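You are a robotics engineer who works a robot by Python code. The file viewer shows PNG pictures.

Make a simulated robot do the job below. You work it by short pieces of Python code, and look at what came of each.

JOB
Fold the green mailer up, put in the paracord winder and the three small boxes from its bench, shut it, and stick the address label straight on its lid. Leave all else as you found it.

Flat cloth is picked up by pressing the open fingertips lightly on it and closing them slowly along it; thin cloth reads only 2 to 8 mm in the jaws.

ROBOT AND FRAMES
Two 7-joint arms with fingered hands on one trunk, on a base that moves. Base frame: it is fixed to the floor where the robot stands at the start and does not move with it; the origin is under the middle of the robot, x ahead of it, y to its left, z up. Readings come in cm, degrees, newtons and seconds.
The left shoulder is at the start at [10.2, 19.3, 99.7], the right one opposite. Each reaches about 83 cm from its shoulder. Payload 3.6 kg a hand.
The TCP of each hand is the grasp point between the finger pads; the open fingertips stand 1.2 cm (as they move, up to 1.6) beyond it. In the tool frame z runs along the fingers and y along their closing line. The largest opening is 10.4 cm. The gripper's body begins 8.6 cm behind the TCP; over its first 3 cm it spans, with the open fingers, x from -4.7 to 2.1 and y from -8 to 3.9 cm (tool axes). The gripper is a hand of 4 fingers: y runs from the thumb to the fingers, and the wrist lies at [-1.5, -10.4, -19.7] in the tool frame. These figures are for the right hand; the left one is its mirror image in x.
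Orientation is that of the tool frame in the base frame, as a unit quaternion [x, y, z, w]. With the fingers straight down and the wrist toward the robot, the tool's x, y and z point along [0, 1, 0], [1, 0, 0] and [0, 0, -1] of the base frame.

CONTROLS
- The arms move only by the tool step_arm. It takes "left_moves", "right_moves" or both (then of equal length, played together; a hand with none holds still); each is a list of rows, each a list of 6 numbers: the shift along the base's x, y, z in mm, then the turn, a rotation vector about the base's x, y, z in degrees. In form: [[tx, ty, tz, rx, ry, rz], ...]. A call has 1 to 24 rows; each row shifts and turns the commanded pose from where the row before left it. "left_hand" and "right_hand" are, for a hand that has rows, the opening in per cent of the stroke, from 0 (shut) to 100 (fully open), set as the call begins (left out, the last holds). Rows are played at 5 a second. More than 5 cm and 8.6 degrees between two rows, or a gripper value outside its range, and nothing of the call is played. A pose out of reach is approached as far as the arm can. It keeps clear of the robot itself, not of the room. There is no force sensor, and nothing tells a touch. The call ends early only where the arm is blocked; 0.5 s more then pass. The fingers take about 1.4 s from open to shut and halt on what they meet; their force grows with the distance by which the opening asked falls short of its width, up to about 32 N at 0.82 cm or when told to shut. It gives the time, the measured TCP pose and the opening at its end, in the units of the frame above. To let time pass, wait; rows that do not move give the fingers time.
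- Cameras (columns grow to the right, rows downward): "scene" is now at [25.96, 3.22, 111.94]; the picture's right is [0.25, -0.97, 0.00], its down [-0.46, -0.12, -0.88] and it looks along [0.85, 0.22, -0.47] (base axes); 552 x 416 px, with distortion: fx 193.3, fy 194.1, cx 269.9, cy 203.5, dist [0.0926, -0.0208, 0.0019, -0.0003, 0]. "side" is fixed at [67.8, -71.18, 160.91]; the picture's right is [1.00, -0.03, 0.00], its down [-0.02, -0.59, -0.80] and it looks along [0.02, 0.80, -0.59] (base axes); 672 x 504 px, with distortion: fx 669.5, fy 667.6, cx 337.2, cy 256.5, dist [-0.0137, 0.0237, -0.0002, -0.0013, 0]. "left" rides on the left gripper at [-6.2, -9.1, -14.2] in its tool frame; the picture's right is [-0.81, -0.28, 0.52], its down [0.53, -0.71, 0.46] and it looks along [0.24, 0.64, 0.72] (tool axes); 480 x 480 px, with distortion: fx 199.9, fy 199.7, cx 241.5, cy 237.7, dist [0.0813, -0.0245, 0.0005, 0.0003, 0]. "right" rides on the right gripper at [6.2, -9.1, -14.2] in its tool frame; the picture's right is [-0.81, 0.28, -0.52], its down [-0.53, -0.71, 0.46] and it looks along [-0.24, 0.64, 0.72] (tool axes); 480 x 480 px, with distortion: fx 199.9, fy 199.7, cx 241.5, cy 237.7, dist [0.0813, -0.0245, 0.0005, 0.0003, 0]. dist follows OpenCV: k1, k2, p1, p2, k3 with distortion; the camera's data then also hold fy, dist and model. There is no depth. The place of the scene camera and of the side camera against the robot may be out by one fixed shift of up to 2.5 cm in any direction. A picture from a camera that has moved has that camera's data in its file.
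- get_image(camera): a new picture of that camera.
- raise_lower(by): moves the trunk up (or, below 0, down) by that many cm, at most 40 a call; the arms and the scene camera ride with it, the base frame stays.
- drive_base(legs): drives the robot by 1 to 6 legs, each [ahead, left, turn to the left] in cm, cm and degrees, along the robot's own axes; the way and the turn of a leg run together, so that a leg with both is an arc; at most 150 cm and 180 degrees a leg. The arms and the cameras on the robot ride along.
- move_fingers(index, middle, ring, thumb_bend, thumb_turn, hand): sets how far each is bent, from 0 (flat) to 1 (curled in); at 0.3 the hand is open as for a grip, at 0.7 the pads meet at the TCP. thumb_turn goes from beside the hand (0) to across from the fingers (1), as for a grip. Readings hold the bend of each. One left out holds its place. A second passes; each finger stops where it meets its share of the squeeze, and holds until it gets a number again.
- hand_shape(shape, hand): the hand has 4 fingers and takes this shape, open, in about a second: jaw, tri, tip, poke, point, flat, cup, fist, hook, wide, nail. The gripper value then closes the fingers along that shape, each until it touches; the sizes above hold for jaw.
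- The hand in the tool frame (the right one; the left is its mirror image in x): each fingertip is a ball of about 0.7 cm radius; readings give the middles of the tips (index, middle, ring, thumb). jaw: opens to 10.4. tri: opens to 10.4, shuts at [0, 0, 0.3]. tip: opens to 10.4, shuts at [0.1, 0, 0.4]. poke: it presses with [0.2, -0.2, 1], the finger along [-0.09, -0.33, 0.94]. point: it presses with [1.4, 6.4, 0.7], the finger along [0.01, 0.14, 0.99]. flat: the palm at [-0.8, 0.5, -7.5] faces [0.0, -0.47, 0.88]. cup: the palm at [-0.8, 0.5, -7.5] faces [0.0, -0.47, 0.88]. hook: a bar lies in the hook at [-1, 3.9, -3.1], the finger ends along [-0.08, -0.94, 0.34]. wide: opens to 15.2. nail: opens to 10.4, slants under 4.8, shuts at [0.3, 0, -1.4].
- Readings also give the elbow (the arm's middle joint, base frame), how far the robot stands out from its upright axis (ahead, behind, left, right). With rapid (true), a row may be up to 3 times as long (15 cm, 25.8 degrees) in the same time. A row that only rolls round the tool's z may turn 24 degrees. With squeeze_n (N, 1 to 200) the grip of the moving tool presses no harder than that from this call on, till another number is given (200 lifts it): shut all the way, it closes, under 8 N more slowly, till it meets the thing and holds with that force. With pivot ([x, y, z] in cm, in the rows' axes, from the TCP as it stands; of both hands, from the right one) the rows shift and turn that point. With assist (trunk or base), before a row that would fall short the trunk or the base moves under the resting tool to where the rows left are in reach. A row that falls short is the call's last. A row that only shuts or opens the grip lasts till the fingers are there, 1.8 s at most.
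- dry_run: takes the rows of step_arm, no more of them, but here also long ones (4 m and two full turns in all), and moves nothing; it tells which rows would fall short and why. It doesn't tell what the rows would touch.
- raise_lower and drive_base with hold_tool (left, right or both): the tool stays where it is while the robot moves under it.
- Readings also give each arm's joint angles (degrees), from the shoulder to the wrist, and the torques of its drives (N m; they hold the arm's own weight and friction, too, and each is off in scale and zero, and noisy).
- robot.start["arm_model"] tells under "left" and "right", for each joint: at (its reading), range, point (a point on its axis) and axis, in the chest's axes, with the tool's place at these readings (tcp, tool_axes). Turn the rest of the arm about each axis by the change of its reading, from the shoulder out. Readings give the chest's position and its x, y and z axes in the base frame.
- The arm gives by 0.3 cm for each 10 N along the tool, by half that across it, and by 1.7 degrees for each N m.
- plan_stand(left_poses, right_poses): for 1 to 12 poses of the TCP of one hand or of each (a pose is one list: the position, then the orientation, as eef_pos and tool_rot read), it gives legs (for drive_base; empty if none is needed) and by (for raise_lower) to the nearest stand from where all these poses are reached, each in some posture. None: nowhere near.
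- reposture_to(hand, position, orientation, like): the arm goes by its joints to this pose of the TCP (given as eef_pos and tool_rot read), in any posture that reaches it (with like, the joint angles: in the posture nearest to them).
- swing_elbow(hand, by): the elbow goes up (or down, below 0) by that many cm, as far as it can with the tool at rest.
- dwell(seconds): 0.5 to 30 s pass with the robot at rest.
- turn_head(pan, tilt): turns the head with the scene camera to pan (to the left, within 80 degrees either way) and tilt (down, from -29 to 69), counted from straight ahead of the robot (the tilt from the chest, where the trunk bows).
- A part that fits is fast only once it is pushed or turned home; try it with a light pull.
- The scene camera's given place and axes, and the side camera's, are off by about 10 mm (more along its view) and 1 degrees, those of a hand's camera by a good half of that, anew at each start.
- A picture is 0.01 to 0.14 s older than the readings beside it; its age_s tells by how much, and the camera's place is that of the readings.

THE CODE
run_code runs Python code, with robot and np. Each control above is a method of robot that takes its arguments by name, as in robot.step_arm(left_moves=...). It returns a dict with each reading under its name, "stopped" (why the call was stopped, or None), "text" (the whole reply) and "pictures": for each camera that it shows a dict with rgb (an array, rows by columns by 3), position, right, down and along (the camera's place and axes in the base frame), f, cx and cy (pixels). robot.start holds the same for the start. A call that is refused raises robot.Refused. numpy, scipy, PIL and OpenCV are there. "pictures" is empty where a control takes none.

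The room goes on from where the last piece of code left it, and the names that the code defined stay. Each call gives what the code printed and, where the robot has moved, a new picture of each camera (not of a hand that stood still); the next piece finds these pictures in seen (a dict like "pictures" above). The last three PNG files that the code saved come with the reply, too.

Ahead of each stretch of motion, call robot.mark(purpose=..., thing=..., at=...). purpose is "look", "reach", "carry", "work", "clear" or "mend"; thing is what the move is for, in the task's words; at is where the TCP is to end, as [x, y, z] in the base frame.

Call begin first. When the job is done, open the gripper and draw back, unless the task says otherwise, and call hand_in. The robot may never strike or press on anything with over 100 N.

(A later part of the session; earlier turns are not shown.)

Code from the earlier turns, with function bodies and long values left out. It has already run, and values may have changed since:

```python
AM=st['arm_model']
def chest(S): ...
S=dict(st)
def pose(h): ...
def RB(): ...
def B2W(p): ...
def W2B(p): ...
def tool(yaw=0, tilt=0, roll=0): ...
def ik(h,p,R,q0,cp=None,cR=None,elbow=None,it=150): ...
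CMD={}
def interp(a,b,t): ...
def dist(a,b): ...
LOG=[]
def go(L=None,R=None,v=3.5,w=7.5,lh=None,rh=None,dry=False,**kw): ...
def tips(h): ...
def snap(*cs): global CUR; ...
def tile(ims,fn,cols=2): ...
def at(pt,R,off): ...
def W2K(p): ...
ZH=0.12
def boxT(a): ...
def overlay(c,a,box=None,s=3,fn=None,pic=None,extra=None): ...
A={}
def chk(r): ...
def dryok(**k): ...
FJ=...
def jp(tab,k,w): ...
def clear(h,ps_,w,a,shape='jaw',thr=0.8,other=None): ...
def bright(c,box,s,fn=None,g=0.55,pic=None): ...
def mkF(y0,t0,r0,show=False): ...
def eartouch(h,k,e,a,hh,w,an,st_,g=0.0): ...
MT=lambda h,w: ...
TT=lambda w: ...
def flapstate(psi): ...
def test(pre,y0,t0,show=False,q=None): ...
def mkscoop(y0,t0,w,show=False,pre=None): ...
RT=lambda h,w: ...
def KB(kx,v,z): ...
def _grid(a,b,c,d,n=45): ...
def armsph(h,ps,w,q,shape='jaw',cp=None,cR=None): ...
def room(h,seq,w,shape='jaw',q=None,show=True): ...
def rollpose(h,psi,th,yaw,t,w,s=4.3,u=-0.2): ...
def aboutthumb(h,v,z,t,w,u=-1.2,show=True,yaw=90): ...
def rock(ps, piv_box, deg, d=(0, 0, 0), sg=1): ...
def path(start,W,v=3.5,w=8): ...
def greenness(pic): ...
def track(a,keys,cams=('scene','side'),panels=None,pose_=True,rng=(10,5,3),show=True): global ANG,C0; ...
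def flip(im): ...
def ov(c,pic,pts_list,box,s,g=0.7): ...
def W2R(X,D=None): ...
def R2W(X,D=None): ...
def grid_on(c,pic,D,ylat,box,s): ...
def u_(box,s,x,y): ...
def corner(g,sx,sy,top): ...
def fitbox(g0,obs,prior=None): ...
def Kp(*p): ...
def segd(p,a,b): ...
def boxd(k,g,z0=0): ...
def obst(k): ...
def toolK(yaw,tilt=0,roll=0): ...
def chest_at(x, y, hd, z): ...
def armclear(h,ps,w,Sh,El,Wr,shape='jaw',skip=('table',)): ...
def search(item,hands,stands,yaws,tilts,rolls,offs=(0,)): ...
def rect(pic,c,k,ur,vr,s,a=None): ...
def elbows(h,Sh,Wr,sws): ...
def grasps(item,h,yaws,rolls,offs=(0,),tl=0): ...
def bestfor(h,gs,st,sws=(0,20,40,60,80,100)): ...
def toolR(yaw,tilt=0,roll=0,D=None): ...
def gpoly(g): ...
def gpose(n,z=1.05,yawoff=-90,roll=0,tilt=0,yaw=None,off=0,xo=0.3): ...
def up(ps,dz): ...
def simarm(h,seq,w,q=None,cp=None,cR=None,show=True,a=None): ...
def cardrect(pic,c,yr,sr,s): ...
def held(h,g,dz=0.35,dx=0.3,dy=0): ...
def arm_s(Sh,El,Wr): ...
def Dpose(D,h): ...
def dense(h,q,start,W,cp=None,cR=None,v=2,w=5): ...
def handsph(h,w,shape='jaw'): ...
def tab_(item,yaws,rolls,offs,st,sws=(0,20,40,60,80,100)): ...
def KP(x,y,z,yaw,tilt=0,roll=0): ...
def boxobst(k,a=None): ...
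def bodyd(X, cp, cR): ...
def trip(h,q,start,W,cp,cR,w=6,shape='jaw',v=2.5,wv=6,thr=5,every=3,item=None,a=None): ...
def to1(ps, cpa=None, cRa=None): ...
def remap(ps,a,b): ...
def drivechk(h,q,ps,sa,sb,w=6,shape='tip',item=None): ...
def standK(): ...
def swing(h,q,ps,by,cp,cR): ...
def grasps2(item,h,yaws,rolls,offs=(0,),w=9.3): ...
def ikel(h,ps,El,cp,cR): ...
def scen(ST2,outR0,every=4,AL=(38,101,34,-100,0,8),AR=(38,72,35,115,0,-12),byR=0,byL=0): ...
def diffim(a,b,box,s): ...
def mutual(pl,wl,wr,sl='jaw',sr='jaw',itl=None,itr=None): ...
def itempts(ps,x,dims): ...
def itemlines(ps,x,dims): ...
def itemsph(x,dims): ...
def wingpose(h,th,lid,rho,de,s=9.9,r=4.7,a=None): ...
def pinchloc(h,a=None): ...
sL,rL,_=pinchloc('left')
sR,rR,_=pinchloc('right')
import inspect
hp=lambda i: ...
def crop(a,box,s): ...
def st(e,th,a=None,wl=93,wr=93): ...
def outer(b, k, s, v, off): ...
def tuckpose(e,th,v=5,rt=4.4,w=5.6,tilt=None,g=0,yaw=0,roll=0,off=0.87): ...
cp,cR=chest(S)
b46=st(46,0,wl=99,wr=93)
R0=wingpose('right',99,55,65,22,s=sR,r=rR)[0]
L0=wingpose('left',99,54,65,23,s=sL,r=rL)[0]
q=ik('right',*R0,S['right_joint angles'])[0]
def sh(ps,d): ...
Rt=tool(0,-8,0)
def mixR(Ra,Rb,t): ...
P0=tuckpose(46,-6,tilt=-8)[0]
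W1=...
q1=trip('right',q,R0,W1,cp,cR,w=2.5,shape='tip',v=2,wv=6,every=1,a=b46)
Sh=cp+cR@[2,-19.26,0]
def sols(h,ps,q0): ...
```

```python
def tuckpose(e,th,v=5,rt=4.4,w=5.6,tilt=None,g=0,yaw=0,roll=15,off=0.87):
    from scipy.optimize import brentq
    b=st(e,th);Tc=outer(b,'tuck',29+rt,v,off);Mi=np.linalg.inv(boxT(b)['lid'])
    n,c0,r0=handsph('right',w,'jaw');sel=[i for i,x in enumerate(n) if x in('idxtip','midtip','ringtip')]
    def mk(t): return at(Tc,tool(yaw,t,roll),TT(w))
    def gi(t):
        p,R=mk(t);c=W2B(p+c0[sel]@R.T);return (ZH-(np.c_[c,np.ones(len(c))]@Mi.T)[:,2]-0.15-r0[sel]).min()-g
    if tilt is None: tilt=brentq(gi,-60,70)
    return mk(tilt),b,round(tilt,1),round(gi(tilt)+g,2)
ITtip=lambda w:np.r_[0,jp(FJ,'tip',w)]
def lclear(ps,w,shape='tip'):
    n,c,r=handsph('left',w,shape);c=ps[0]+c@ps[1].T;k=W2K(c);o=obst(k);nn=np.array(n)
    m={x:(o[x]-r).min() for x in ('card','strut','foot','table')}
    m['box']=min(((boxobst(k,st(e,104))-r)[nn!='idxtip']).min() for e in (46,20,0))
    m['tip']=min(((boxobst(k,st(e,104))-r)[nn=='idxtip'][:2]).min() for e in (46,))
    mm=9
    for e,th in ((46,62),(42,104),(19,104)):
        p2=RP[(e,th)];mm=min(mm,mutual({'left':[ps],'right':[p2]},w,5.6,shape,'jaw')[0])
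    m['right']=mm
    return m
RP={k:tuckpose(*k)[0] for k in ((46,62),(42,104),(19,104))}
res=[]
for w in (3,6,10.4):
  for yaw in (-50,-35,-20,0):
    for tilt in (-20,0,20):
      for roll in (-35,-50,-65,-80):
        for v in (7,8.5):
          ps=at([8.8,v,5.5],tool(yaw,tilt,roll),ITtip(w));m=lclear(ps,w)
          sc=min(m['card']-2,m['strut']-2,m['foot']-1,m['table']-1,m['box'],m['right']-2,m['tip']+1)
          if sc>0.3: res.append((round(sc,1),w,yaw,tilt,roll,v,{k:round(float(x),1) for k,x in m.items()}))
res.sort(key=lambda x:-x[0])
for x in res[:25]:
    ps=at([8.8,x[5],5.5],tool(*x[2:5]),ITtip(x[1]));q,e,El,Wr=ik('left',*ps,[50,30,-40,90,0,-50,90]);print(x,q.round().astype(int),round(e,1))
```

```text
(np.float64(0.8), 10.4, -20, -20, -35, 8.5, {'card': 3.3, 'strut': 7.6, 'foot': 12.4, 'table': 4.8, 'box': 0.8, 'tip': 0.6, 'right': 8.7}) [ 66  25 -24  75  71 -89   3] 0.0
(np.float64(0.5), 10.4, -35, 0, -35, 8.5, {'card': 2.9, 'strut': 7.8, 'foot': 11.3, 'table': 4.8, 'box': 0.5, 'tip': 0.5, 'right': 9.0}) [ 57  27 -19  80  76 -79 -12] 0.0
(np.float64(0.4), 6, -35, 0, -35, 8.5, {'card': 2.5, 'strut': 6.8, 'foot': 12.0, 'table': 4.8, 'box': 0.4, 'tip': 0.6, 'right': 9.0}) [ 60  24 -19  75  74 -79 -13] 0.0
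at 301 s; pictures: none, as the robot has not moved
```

```python
Rt=tool(0,-8,15)
W1=[sh(R0,(-3.4,-0.3,1.0))]
W1+=[(B2W([-5,-14,12.3]),mixR(R0[1],Rt,0.03)),(B2W([2,-16,15.5]),mixR(R0[1],Rt,0.25)),(B2W([6,-14.5,21]),mixR(R0[1],Rt,0.5)),(B2W([6,-7,24.5]),mixR(R0[1],Rt,0.78)),(B2W([3,5,25]),Rt)]
q=ik('right',*R0,S['right_joint angles'])[0]
q1=trip('right',q,R0,W1,cp,cR,w=2.5,shape='tip',v=2.5,wv=7,every=1,a=b46)
print(clear('right',W1[-1],10.4,b46,'jaw',3))
SW=[tuckpose(46,th,v=7,tilt=t)[0] for th,t in ((-12,-8),(0,-8),(20,-6),(40,-4),(62,0))]
q2=trip('right',q1,W1[-1],SW,cp,cR,w=5.6,shape='jaw',v=2.5,wv=7,every=1,a=st(46,62))
for (th,t),ps in zip(((-12,-8),(0,-8),(20,-6),(40,-4),(62,0)),SW): print(th,tuckpose(46,th,v=7,tilt=t)[3],clear('right',ps,5.6,st(46,max(th,0)),'jaw',1.0),mutual({'left':[L0],'right':[ps]},0.3,5.6,'tip','jaw'),'| L',clear('left',L0,0.3,st(46,max(th,0),wl=99),'tip',1.5))
```

```text
0 [ 9. 25. 11.] [ 25  29 -53 132 -53 -83 146]  el [-24.  -3.  11.] box/idxtip:0.7
1 [ 7. 24. 11.] [ 23  30 -54 135 -55 -85 146]  el [-25.  -3.  11.] box/idxtip:0.9
2 [ 8. 23. 12.] [ 23  34 -51 137 -50 -83 146]  el [-24.  -5.  12.] box/thtip:0.9
3 [ 9. 21. 12.] [ 23  39 -48 139 -45 -82 146]  el [-23.  -7.  14.] box/thtip:1.5
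4 [11. 21. 13.] [ 27  42 -46 139 -37 -81 142]  el [-21.  -8.  15.] box/thtip:1.6
5 [12. 20. 14.] [ 31  45 -44 139 -27 -79 137]  el [-19.  -9.  16.] box/thtip:2.0
6 [14. 20. 15.] [ 36  48 -42 139 -18 -77 133]  el [-18. -10.  18.] box/thumb:2.5
7 [16. 20. 16.] [ 41  51 -40 137  -9 -74 129]  el [-16. -11.  20.] box/thumb:3.0
8 [17. 20. 17.] [ 46  52 -40 136   0 -74 123]  el [-14. -12.  21.] box/thumb:3.1
9 [18. 21. 18.] [ 52  52 -40 135   9 -74 116]  el [-12. -11.  22.] box/thumb:3.8
10 [19. 21. 20.] [ 58  52 -40 133  18 -75 109]  el [-11. -11.  24.] box/thumb:4.9
11 [20. 22. 21.] [ 64  52 -40 130  26 -75 102]  el [ -9. -11.  25.] 
12 [20. 24. 22.] [ 70  49 -42 128  32 -79  96]  el [-7. -9. 25.] 
13 [19. 25. 23.] [ 75  45 -44 125  37 -83  91]  el [-5. -8. 26.] 
14 [19. 27. 24.] [ 80  42 -46 122  41 -86  86]  el [-3. -6. 27.] 
15 [19. 29. 25.] [ 85  38 -47 118  45 -89  81]  el [-1. -4. 28.] 
16 [18. 31. 25.] [ 88  34 -50 116  46 -92  80]  el [ 0. -1. 28.] 
17 [17. 34. 25.] [ 90  30 -52 114  47 -94  79]  el [ 1.  1. 29.] 
18 [16. 36. 25.] [ 92  25 -53 111  48 -96  77]  el [ 2.  3. 30.] 
19 [15. 38. 25.] [ 95  21 -55 108  49 -98  76]  el [ 3.  5. 30.] 
20 [15. 41. 25.] [ 97  17 -57 104  50 -99  75]  el [ 3.  8. 31.] 
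worst {'box': (0.7, 'idxtip', 0), 'trunk': (5.8, 'fore', 1)}

0 [13. 41. 24.] [ 95  16 -58 106  49 -99  77]  el [ 3.  8. 30.] 
1 [12. 42. 23.] [ 94  16 -59 108  48 -99  78]  el [ 3.  8. 29.] box/thtip:4.5
2 [11. 42. 22.] [ 93  15 -61 109  46 -99  80]  el [ 3.  9. 29.] box/thtip:3.6
3 [10. 42. 21.] [  92   15  -61  111   45 -100   81]  el [ 3.  9. 28.] box/thtip:3.4
4 [ 9. 42. 20.] [  90   16  -63  115   42 -100   84]  el [ 2.  8. 28.] box/thtip:2.7
5 [ 9. 42. 19.] [  89   17  -65  118   39 -100   86]  el [ 2.  8. 27.] box/ringtip:1.4
6 [ 8. 42. 18.] [ 87  18 -68 120  32 -99  88]  el [ 1.  7. 26.] box/thtip:0.0
worst {'box': (0.0, 'thtip', 6)}
-12 4.99 thtip/tuck:0.9 (8.7, 0, 'thbase', 'thtip') | L thtip/wL:-0.3 thumb/wL:-0.0 idxtip/wL:0.0 ring/sL:0.4 ring/oL:0.4 ringtip/sL:0.4 ring/iL:0.5 ringtip/oL:0.5 ringtip/iL:0.5 ring/eFL:0.8 ringtip/eFL:0.8 ring/F:1.1 ringtip/F:1.1 mid/wL:1.2 midtip/wL:1.3 idx/wL:1.3
0 4.1 thtip/tuck:-0.0 thumb/tuck:0.8 (8.0, 0, 'thbase', 'thtip') | L thtip/wL:-0.3 thumb/wL:-0.0 idxtip/wL:0.0 ring/sL:0.4 ring/oL:0.4 ringtip/sL:0.4 ring/iL:0.5 ringtip/oL:0.5 ringtip/iL:0.5 ring/eFL:0.8 ringtip/eFL:0.8 ring/F:1.1 ringtip/F:1.1 mid/wL:1.2 midtip/wL:1.3 idx/wL:1.3
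20 2.73 thtip/tuck:-0.0 (6.6, 0, 'thbase', 'thtip') | L thtip/wL:-0.3 thumb/wL:-0.0 idxtip/wL:0.0 ring/sL:0.4 ring/oL:0.4 ringtip/sL:0.4 ring/iL:0.5 ringtip/oL:0.5 ringtip/iL:0.5 ring/eFL:0.8 ringtip/eFL:0.8 ring/F:1.1 ringtip/F:1.1 mid/wL:1.2 midtip/wL:1.3 idx/wL:1.3
40 1.43 thtip/tuck:0.0 (5.2, 0, 'thbase', 'thtip') | L thtip/wL:-0.3 thumb/wL:-0.0 idxtip/wL:0.0 ring/sL:0.4 ring/oL:0.4 ringtip/sL:0.4 ring/iL:0.5 ringtip/oL:0.5 ringtip/iL:0.5 ring/eFL:0.8 ringtip/eFL:0.8 ring/F:1.1 ringtip/F:1.1 mid/wL:1.2 midtip/wL:1.3 idx/wL:1.3
62 0.46 thtip/tuck:0.0 ringtip/lid:0.5 midtip/lid:0.5 idxtip/lid:0.8 (3.9, 0, 'thbase', 'thtip') | L thtip/wL:-0.3 thumb/wL:-0.0 idxtip/wL:0.0 ring/sL:0.4 ring/oL:0.4 ringtip/sL:0.4 ring/iL:0.5 ringtip/oL:0.5 ringtip/iL:0.5 ring/eFL:0.8 ringtip/eFL:0.8 ring/F:1.1 ringtip/F:1.1 mid/wL:1.2 midtip/wL:1.3 idx/wL:1.3
at 301 s; pictures: none, as the robot has not moved
```

```python
C0=np.array([67.6,8.53,79.95]);ANG=21.7;A.update(B=86.2,tuck=0)
R0=wingpose('right',99,55.5,65,22,s=sR,r=rR)[0];L0=wingpose('left',99,54,65,23,s=sL,r=rL)[0]
print(W2B(CMD['left'][0]),W2B(L0[0]),W2B(CMD['right'][0]),W2B(R0[0]))
robot.mark(purpose='work',thing="green mailer's lid",at=[float(x) for x in R0[0]])
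r=go(L=[L0],R=[R0],v=0.6,w=3)
snap();A.update(lid=48)
track(A,['lid','B'],['scene','side'],panels=['lid','tuck','oL','oR'])
for h in ('left','right'): print(h,tips(h)[[0,3]],pinchloc(h),W2B(pose(h)[0])-W2B(CMD[h][0]))
tile([overlay('scene',A,(180,140,360,320),3.9),overlay('side',A,(230,210,430,440),3.1)],'a.png',2)
```

```text
[-2.25  9.83 11.3 ] [-2.73  9.87 10.24] [-2.38 -9.79 11.59] [-3.   -9.89 10.23]
Traceback (most recent call last):
  File "code223", line 5, in <module>
    r=go(L=[L0],R=[R0],v=0.6,w=3)
  File "code10", line 49, in go
    chk(r)
    ~~~^^^
  File "code48", line 4, in chk
    odd=[k for k in r if k not in st and ('reach' in k or 'short' in k or 'block' in k)]
                         ^^^^^^^^^^^
TypeError: argument of type 'function' is not iterable
at 302 s; pictures: scene, right, left, side
```

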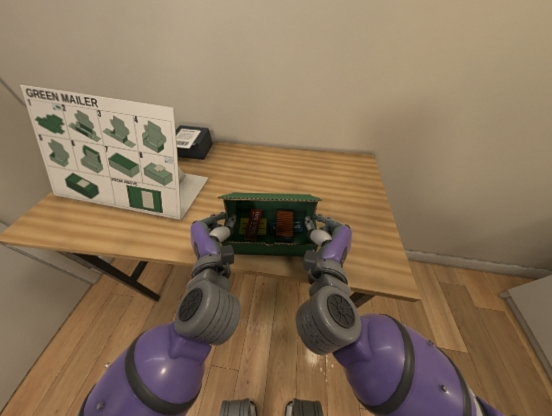

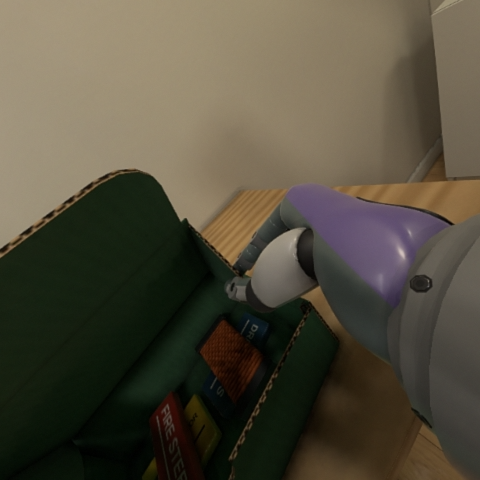

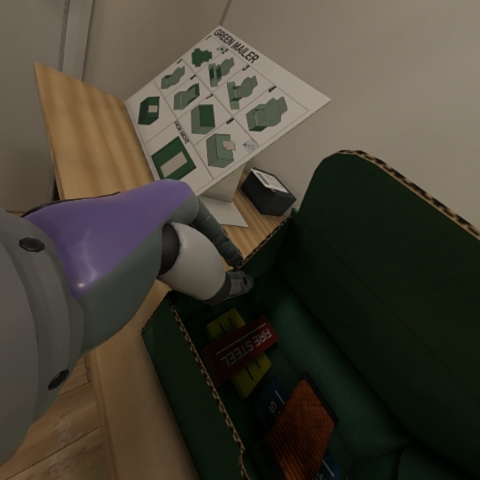

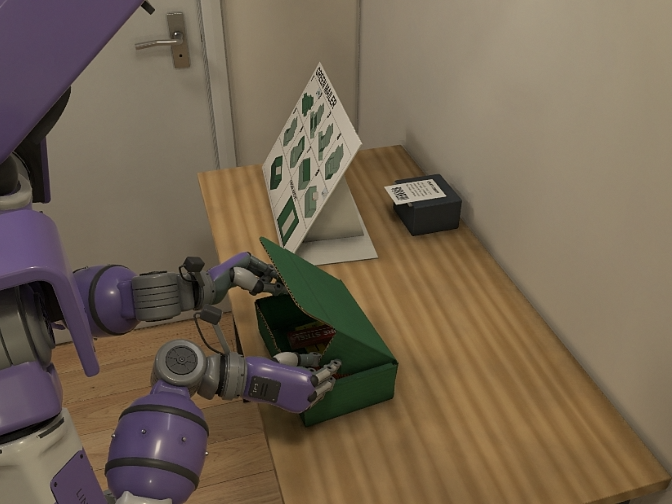

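```python
bst=st;st=robot.start
src=inspect.getsource(tuckpose).replace('b=st(e,th)','b=bst(e,th)');exec(src)
def lclear(ps,w,shape='tip'):
    n,c,r=handsph('left',w,shape);c=ps[0]+c@ps[1].T;k=W2K(c);o=obst(k);nn=np.array(n)
    m={x:round(float((o[x]-r).min()),1) for x in ('card','strut','foot','table')}
    m['box']=round(float(min(((boxobst(k,bst(e,104))-r)[nn!='idxtip']).min() for e in (46,20,0))),1)
    return m
chk(LOG[-1])
snap();A.update(lid=48)
print(S['t'])
track(A,['lid','B'],['scene','side'],panels=['lid','tuck','oL','oR'])
for h in ('left','right'): print(h,tips(h)[[0,3]],pinchloc(h),W2B(pose(h)[0])-W2B(CMD[h][0]))
tile([overlay('scene',A,(180,140,360,320),3.9),overlay('side',A,(230,210,430,440),3.1)],'a.png',2)
```

```text
301.5
{'lid': 49.0, 'B': 85.9} [67.34  8.27 79.95] 21.26 n 195 med 0.33 K [12.  35.3  0. ]
left [[-1.64 10.83 10.36]
 [-2.54  9.43 10.25]] (np.float64(9.15), np.float64(4.98), np.float64(-0.55)) [0.04 0.32 0.1 ]
right [[ -1.89 -10.27  10.65]
 [ -2.83  -8.94  10.65]] (np.float64(9.59), np.float64(5.02), np.float64(-0.02)) [-0.04 -0.2   0.42]
at 302 s; pictures: a.png
```

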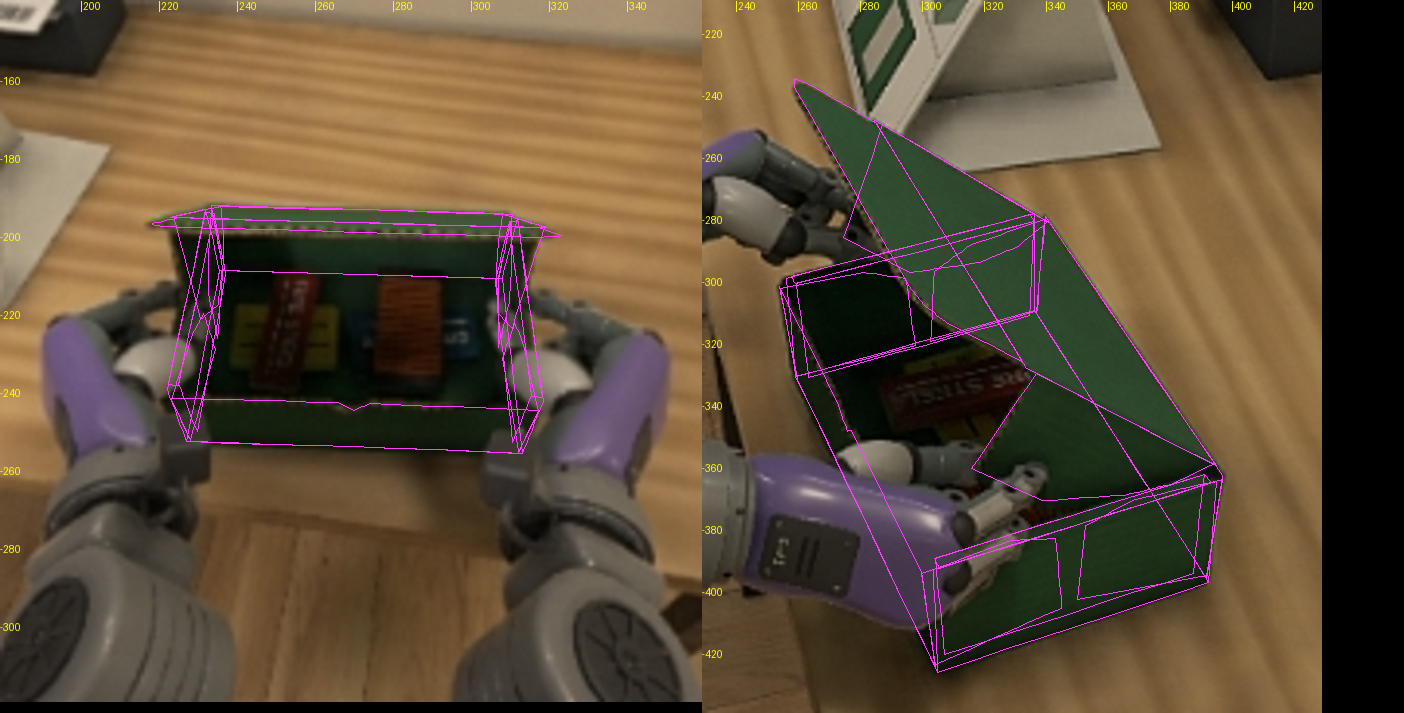

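```python
L0=sh(CMD['left'],(0,0.85,0));R0=sh(CMD['right'],(0,-0.85,0))
robot.mark(purpose='work',thing="green mailer's lid wings",at=[float(x) for x in R0[0]])
r=go(L=[L0],R=[R0],v=0.45)
for h in ('left','right'): print(h,tips(h)[[0,3]],W2B(pose(h)[0])-W2B(CMD[h][0]))
robot.mark(purpose='clear',thing="green mailer's right wing",at=[float(x) for x in R0[0]])
r=robot.step_arm(right_moves=[[0,0,0,0,0,0]],right_hand=24,squeeze_n=200);chk(r)
snap()
track(A,['lid','B'],['scene','side'],panels=['lid','tuck','oL','oR'])
print(S['right_width'],S['left_width'])
for h in ('left','right'): print(h,tips(h)[[0,3]],W2B(pose(h)[0])-W2B(CMD[h][0]))
A.update(wL=90,wR=89)
tile([overlay('scene',A,(180,140,360,320),3.9),overlay('side',A,(230,210,430,440),3.1)],'a.png',2)
tile([bright('right',(140,160,380,400),3,None,1.8),bright('left',(100,160,340,400),3,None,1.8)],'b.png',2)
```

```text
left [[-1.62 11.42 10.32]
 [-2.49 10.21 10.17]] [0.09 0.26 0.03]
right [[ -1.91 -10.8   10.69]
 [ -2.74  -9.68  10.61]] [ 0.1  -0.05  0.49]
{'lid': 49.0, 'B': 85.8} [67.34  8.09 79.95] 21.15 n 211 med 0.32 K [12.  35.1  0. ]
2.72 0.02
left [[-1.55 11.48 10.24]
 [-2.42 10.27 10.09]] [ 0.11  0.15 -0.05]
right [[ -1.38 -11.95  10.41]
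 [ -3.22  -8.33  10.4 ]] [-0.02  0.09  0.33]
at 304 s; pictures: scene, right, left, side, a.png, b.png
```

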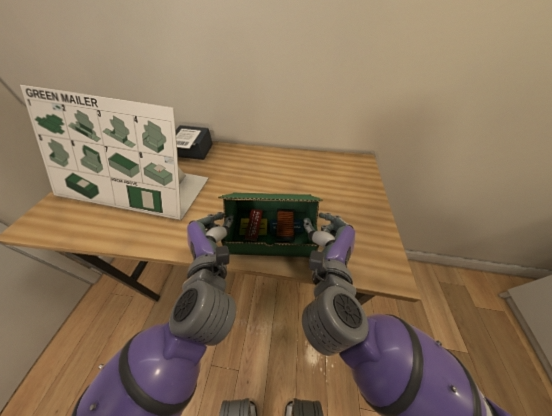

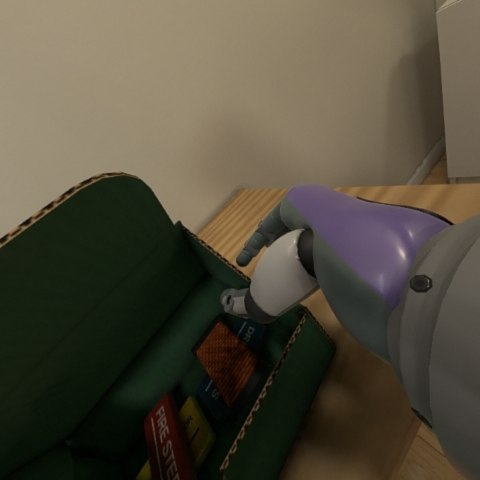

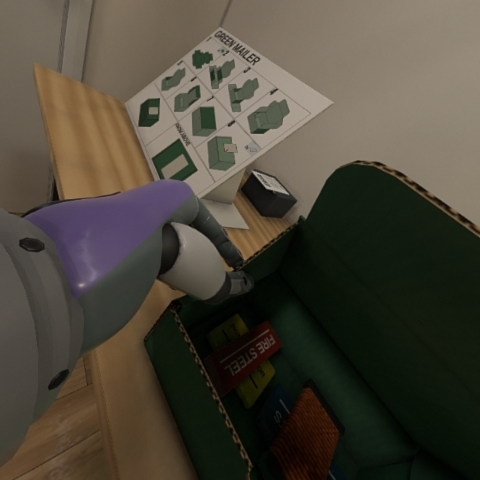

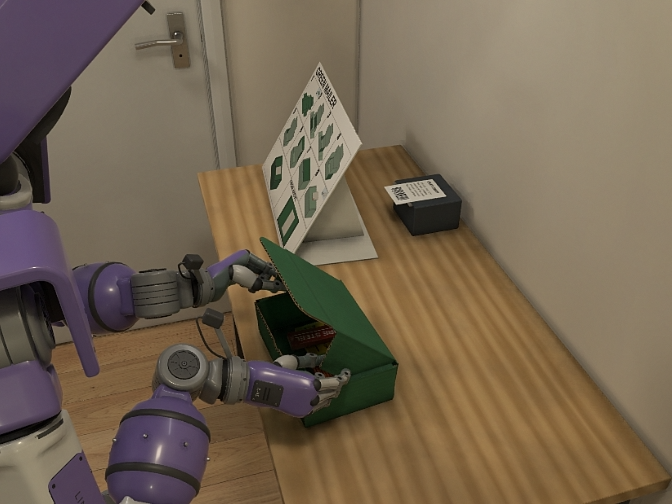

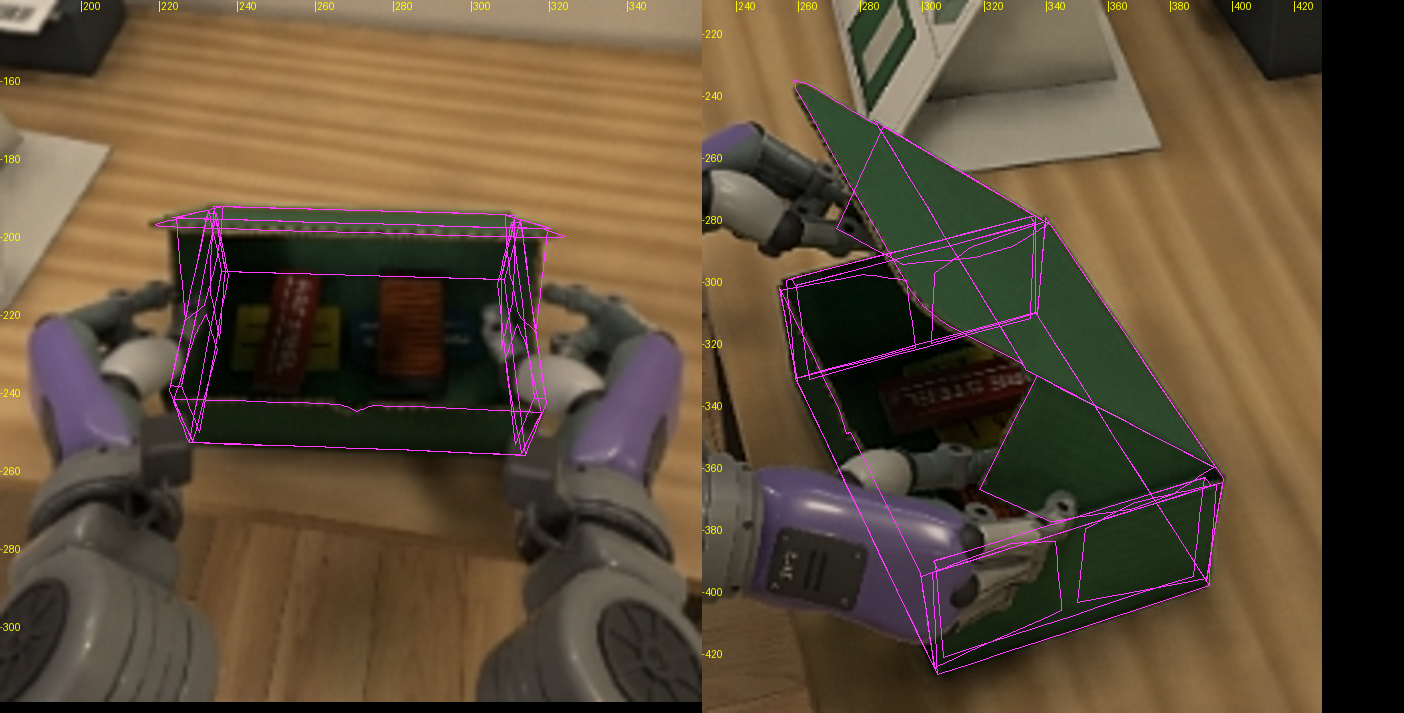

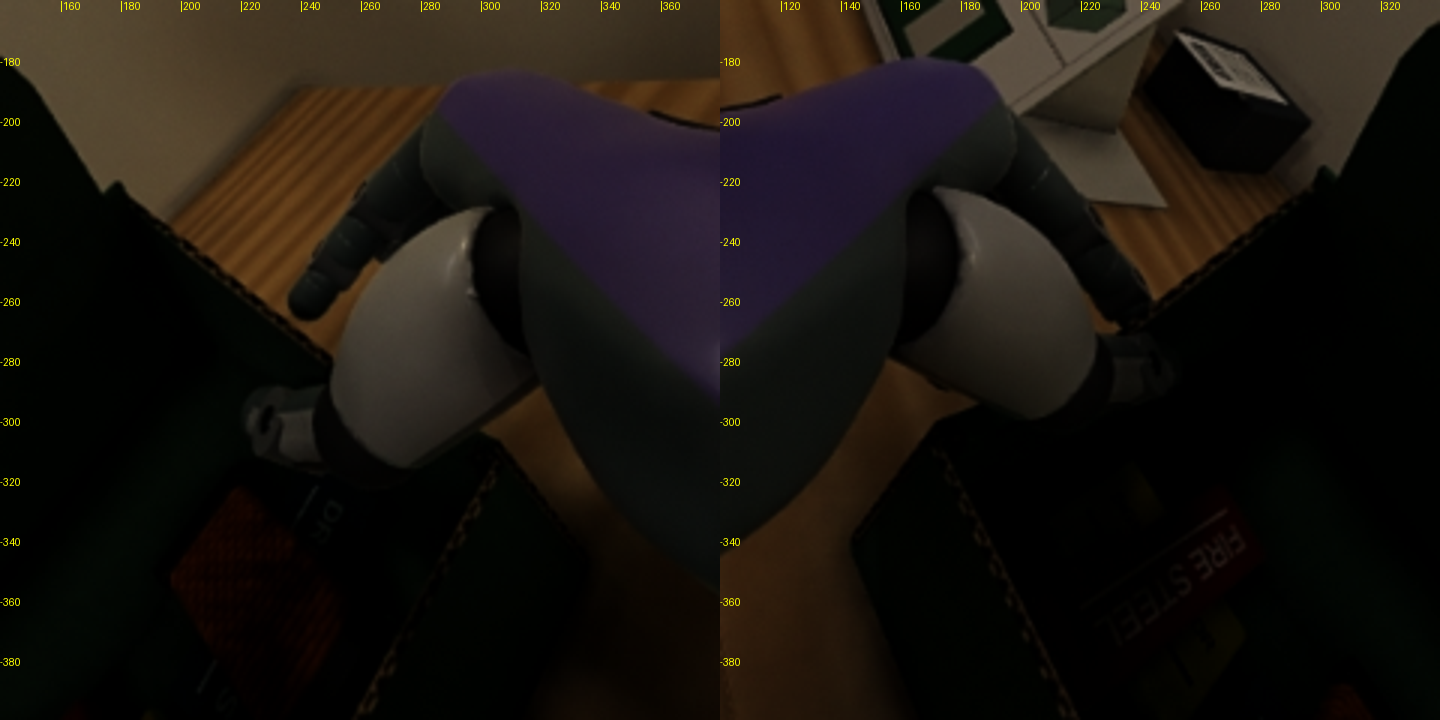

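```python
b45=bst(45,0,wl=90,wr=89);cp,cR=chest(S);R0=CMD['right']
W1=[sh(R0,(-3.5,-0.5,0.9))]
W1+=[(B2W([-5.6,-14.6,12.3]),mixR(R0[1],Rt,0.03)),(B2W([2,-16.6,15.5]),mixR(R0[1],Rt,0.25)),(B2W([6,-14.8,21]),mixR(R0[1],Rt,0.5)),(B2W([5.5,-6,24.5]),mixR(R0[1],Rt,0.78)),(B2W([1.5,6.5,24.5]),Rt)]
q1=trip('right',S['right_joint angles'],R0,W1,cp,cR,w=2.7,shape='tip',v=1.2,wv=7,every=2,a=b45,thr=2)
print(clear('right',W1[-1],10.4,b45,'jaw',3))
for ps in path(R0,W1[:2],0.7): print(W2B(ps[0]).round(1),clear('right',ps,2.7,b45,'tip',0.9))
print(dryok(R=W1,v=[1.8,2.5,3.5,3.5,3.5,3.5],w=7.5))
```

```text
0 [10. 24. 11.] [ 26  30 -51 131 -50 -82 147]  el [-23.  -3.  11.] box/ring:0.7
2 [ 8. 24. 11.] [ 24  31 -52 134 -52 -83 147]  el [-24.  -4.  12.] box/idxtip:1.1
4 [ 7. 23. 11.] [ 22  34 -52 137 -52 -84 147]  el [-24.  -5.  12.] box/thtip:1.3
6 [ 8. 21. 12.] [ 22  38 -49 139 -48 -83 147]  el [-24.  -7.  14.] box/thtip:1.5
8 [ 9. 20. 13.] [ 24  42 -47 141 -41 -81 145]  el [-23.  -9.  15.] box/thtip:1.9
10 [11. 20. 14.] [ 28  46 -44 141 -32 -79 141]  el [-21. -10.  16.] 
12 [13. 19. 14.] [ 33  49 -42 140 -23 -77 137]  el [-19. -11.  18.] 
14 [15. 19. 15.] [ 37  52 -40 139 -13 -75 132]  el [-17. -12.  20.] 
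16 [16. 19. 16.] [ 44  54 -40 137  -2 -73 126]  el [-15. -12.  21.] 
18 [18. 20. 18.] [ 52  55 -40 135  10 -73 117]  el [-13. -12.  23.] 
20 [19. 21. 20.] [ 60  54 -40 132  21 -74 108]  el [-10. -12.  24.] 
22 [19. 22. 21.] [ 67  52 -42 129  29 -77 100]  el [ -8. -11.  25.] 
24 [19. 24. 22.] [ 73  48 -44 127  34 -81  94]  el [-6. -9. 26.] 
26 [19. 26. 23.] [ 78  44 -46 125  39 -85  89]  el [-4. -7. 27.] 
28 [18. 29. 24.] [ 83  39 -48 121  43 -89  85]  el [-2. -5. 28.] 
30 [18. 31. 25.] [ 87  35 -50 119  45 -92  82]  el [-0. -2. 28.] 
32 [17. 33. 25.] [ 89  31 -52 117  46 -94  82]  el [ 1. -0. 29.] 
34 [16. 35. 25.] [ 91  28 -53 115  47 -96  81]  el [ 2.  2. 29.] 
36 [15. 37. 25.] [ 93  24 -55 113  48 -98  80]  el [ 2.  4. 30.] 
38 [14. 40. 25.] [ 95  19 -57 110  49 -99  79]  el [ 3.  6. 30.] 
40 [13. 42. 25.] [  96   15  -58  106   50 -100   78]  el [ 3.  9. 31.] 
worst {'box': (0.7, 'ring', 0)}
thtip/tuck:3.0
[ -3.1 -10.5  10.4] ring/sR:0.6 ring/oR:0.6 ringtip/sR:0.6 ringtip/oR:0.6 idxtip/wR:0.9 ring/iR:0.9
[ -3.7 -10.6  10.5] ring/oR:0.8 ring/sR:0.8 ringtip/oR:0.8 ringtip/sR:0.8
[ -4.3 -10.7  10.7] 
[ -4.8 -10.8  10.8] 
[ -5.4 -10.9  11. ] 
[ -6.  -11.   11.1] 
[ -5.9 -11.6  11.3] 
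[ -5.9 -12.2  11.5] 
[ -5.8 -12.8  11.7] 
[ -5.7 -13.4  11.9] 
[ -5.7 -14.   12.1] 
[ -5.6 -14.6  12.3] 
dry 19 every row is in reach
right fingertips at the last pose, as now bent (base frame): [[68.1, 15.6, 104.1], [67.4, 12.8, 109.2], [67.9, 11.1, 109.5], [64.4, 13.9, 104.7]]
True
at 304 s; pictures: scene, side
```

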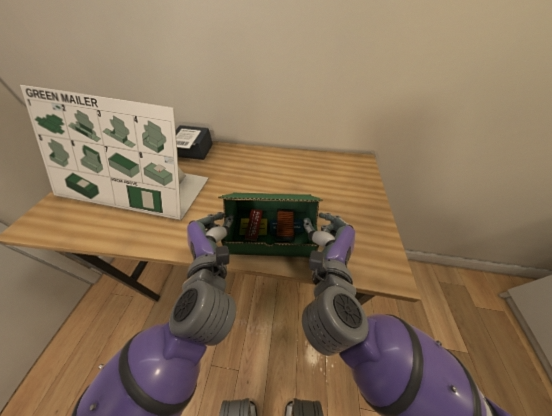

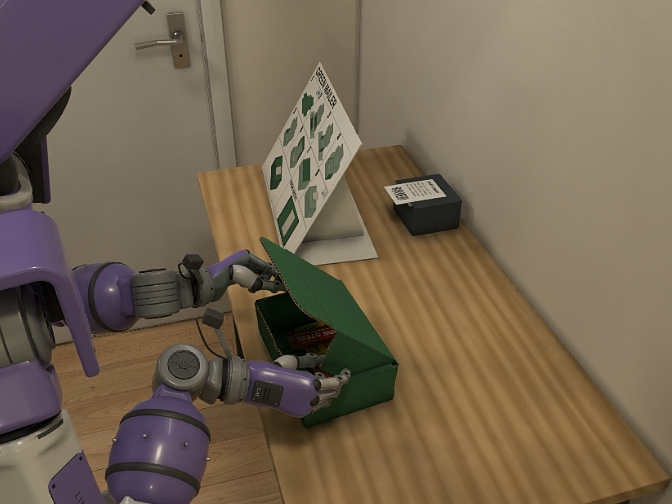

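```python
W1[0]=sh(R0,(-3.8,-0.5,0.9));W1[1]=(B2W([-5.9,-14.7,12.3]),W1[1][1])
robot.mark(purpose='reach',thing="green mailer's tuck flap",at=[float(x) for x in W1[-1][0]])
r=go(R=W1,v=[1.3,1.9,3.0,3.5,3.5,3.5],w=7.5)
r=robot.hand_shape(shape='jaw',hand='right');chk(r)
snap()
track(A,['lid','B','tuck'],['scene','side','right'],panels=['lid','tuck','oL','oR'])
print(S['right_width'],S['left_width'],S['right_joint angles'],S['chest position'])
for h in ('left','right'): print(h,tips(h)[[0,3]],W2B(pose(h)[0])-W2B(CMD[h][0]),dist(pose(h),CMD[h]))
tile([overlay('scene',A,(180,140,360,320),3.9),overlay('side',A,(230,210,430,440),3.1)],'a.png',2)
tile([overlay('left',A,None,1.6),overlay('right',A,None,1.6)],'b.png',2)
```

```text
{'lid': 48.4, 'B': 86.8, 'tuck': -6.1} [66.47  7.31 79.95] 14.95 n 194 med 0.75 K [10.9 34.5  0. ]
9.74 0.02 [96.3, 15.1, -57.7, 106.2, 49.7, -100.5, 77.5] [27.18, -8.79, 120.38]
left [[-1.98 11.35 10.35]
 [-2.41 10.18 10.54]] [0.07 0.07 0.07] (np.float64(0.11883735067982172), np.float64(0.332521242007771))
right [[ 7.45  8.58 23.94]
 [-3.96  6.24 25.4 ]] [0.   0.01 0.37] (np.float64(0.37007208816740367), np.float64(0.05447161011948221))
at 309 s; pictures: scene, right, side, a.png, b.png
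```

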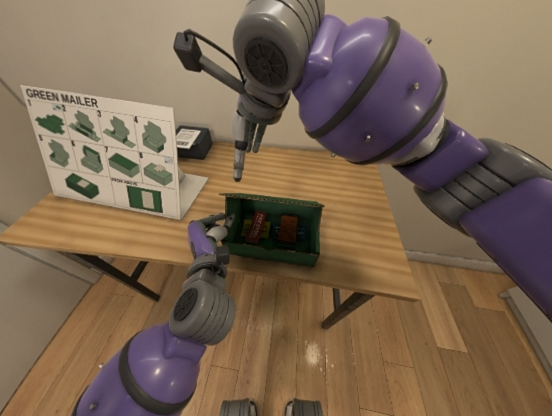

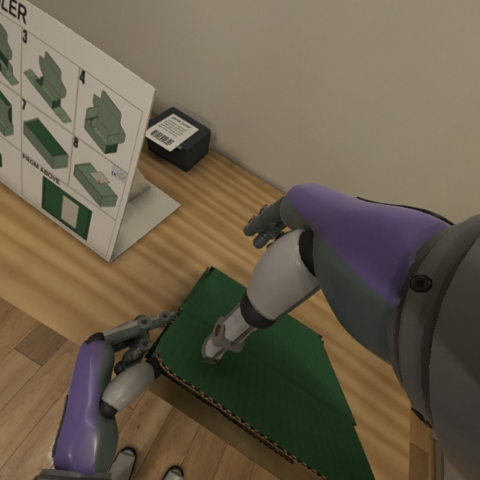

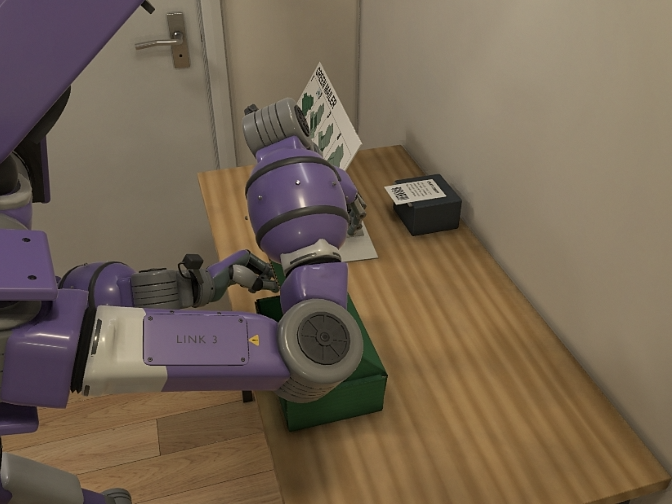

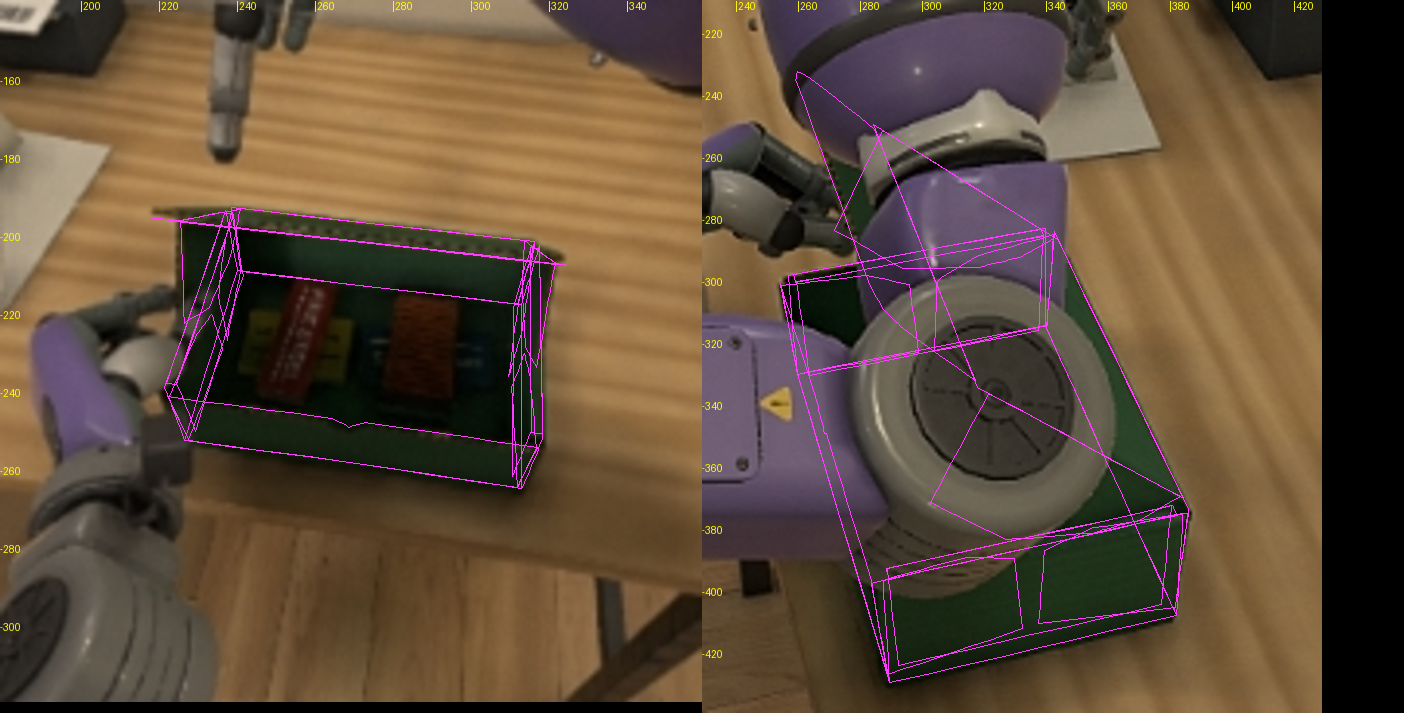

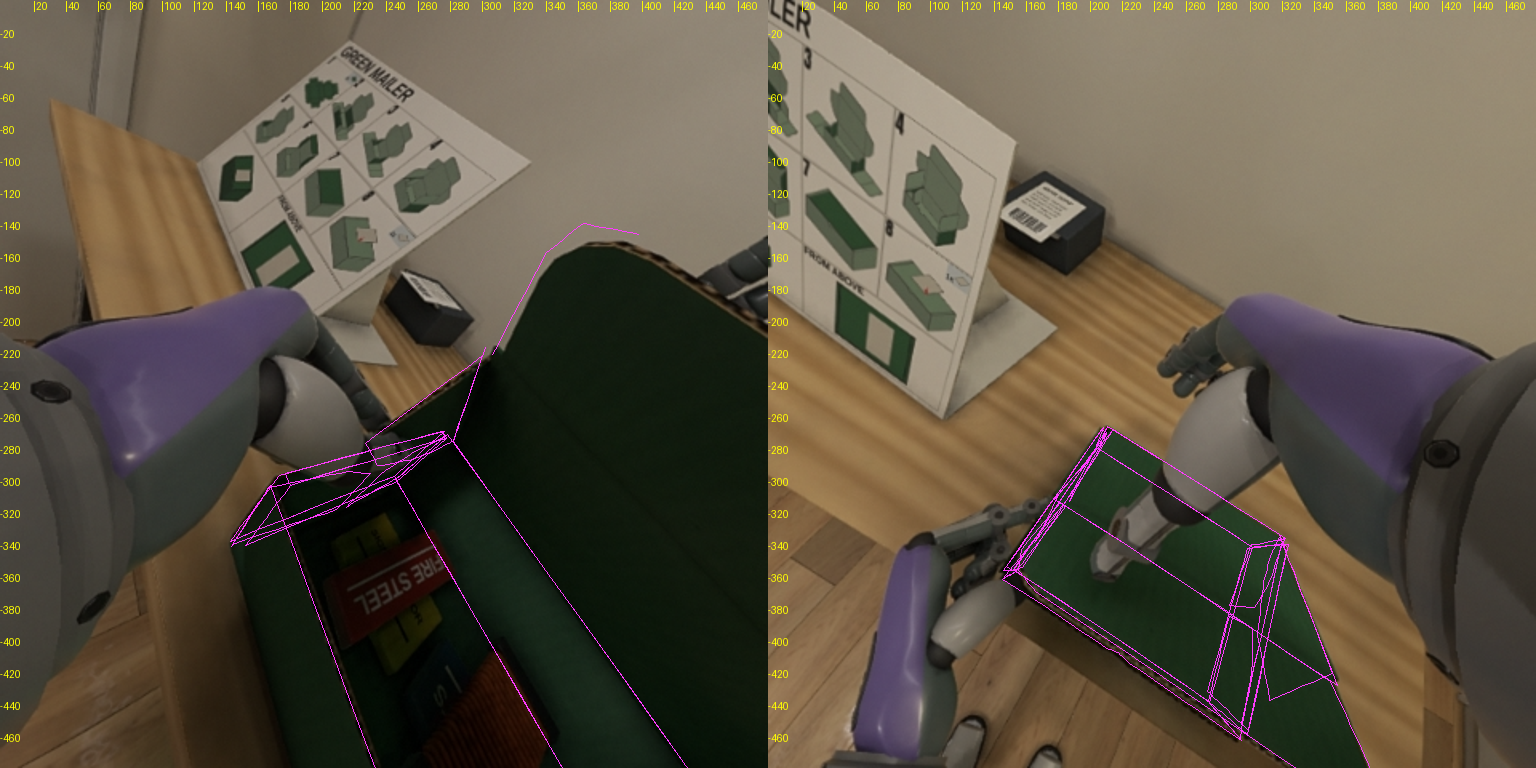

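```python
snap()
for cams in (['scene','side'],['left'],['right'],['scene','side','left','right']):
    A.update(tuck=0,B=86,lid=48.5);C0=np.array([66.47,7.31,79.95]);ANG=14.95
    try: track(A,['lid'],cams,panels=['lid','tuck','oL','oR','base','B'])
    except Exception as e: print(cams,e)
print(S['t'],tips('left')[[0,3]],pinchloc('left'))
tile([overlay('scene',A,(180,140,360,320),3.9),overlay('side',A,(230,260,430,440),3.9)],'a.png',2)
tile([overlay('left',A,None,1.6),overlay('right',A,(100,200,420,480),2.5)],'b.png',2)
```

```text
{'lid': 52.4} [66.45  7.04 79.95] 14.57 n 224 med 0.56 K [10.8 34.3  0. ]
{'lid': 48.5} [66.39  6.95 79.95] 14.15 n 27 med 0.32 K [10.8 34.2  0. ]
{'lid': 46.6} [66.14  7.51 79.95] 14.54 n 140 med 0.66 K [10.7 34.8  0. ]
{'lid': 47.2} [66.39  7.13 79.95] 14.54 n 358 med 0.68 K [10.8 34.4  0. ]
309.4 [[-1.94 11.49 10.35]
 [-2.36 10.31 10.54]] (np.float64(9.14), np.float64(5.21), np.float64(-0.45))
at 309 s; pictures: a.png, b.png
```

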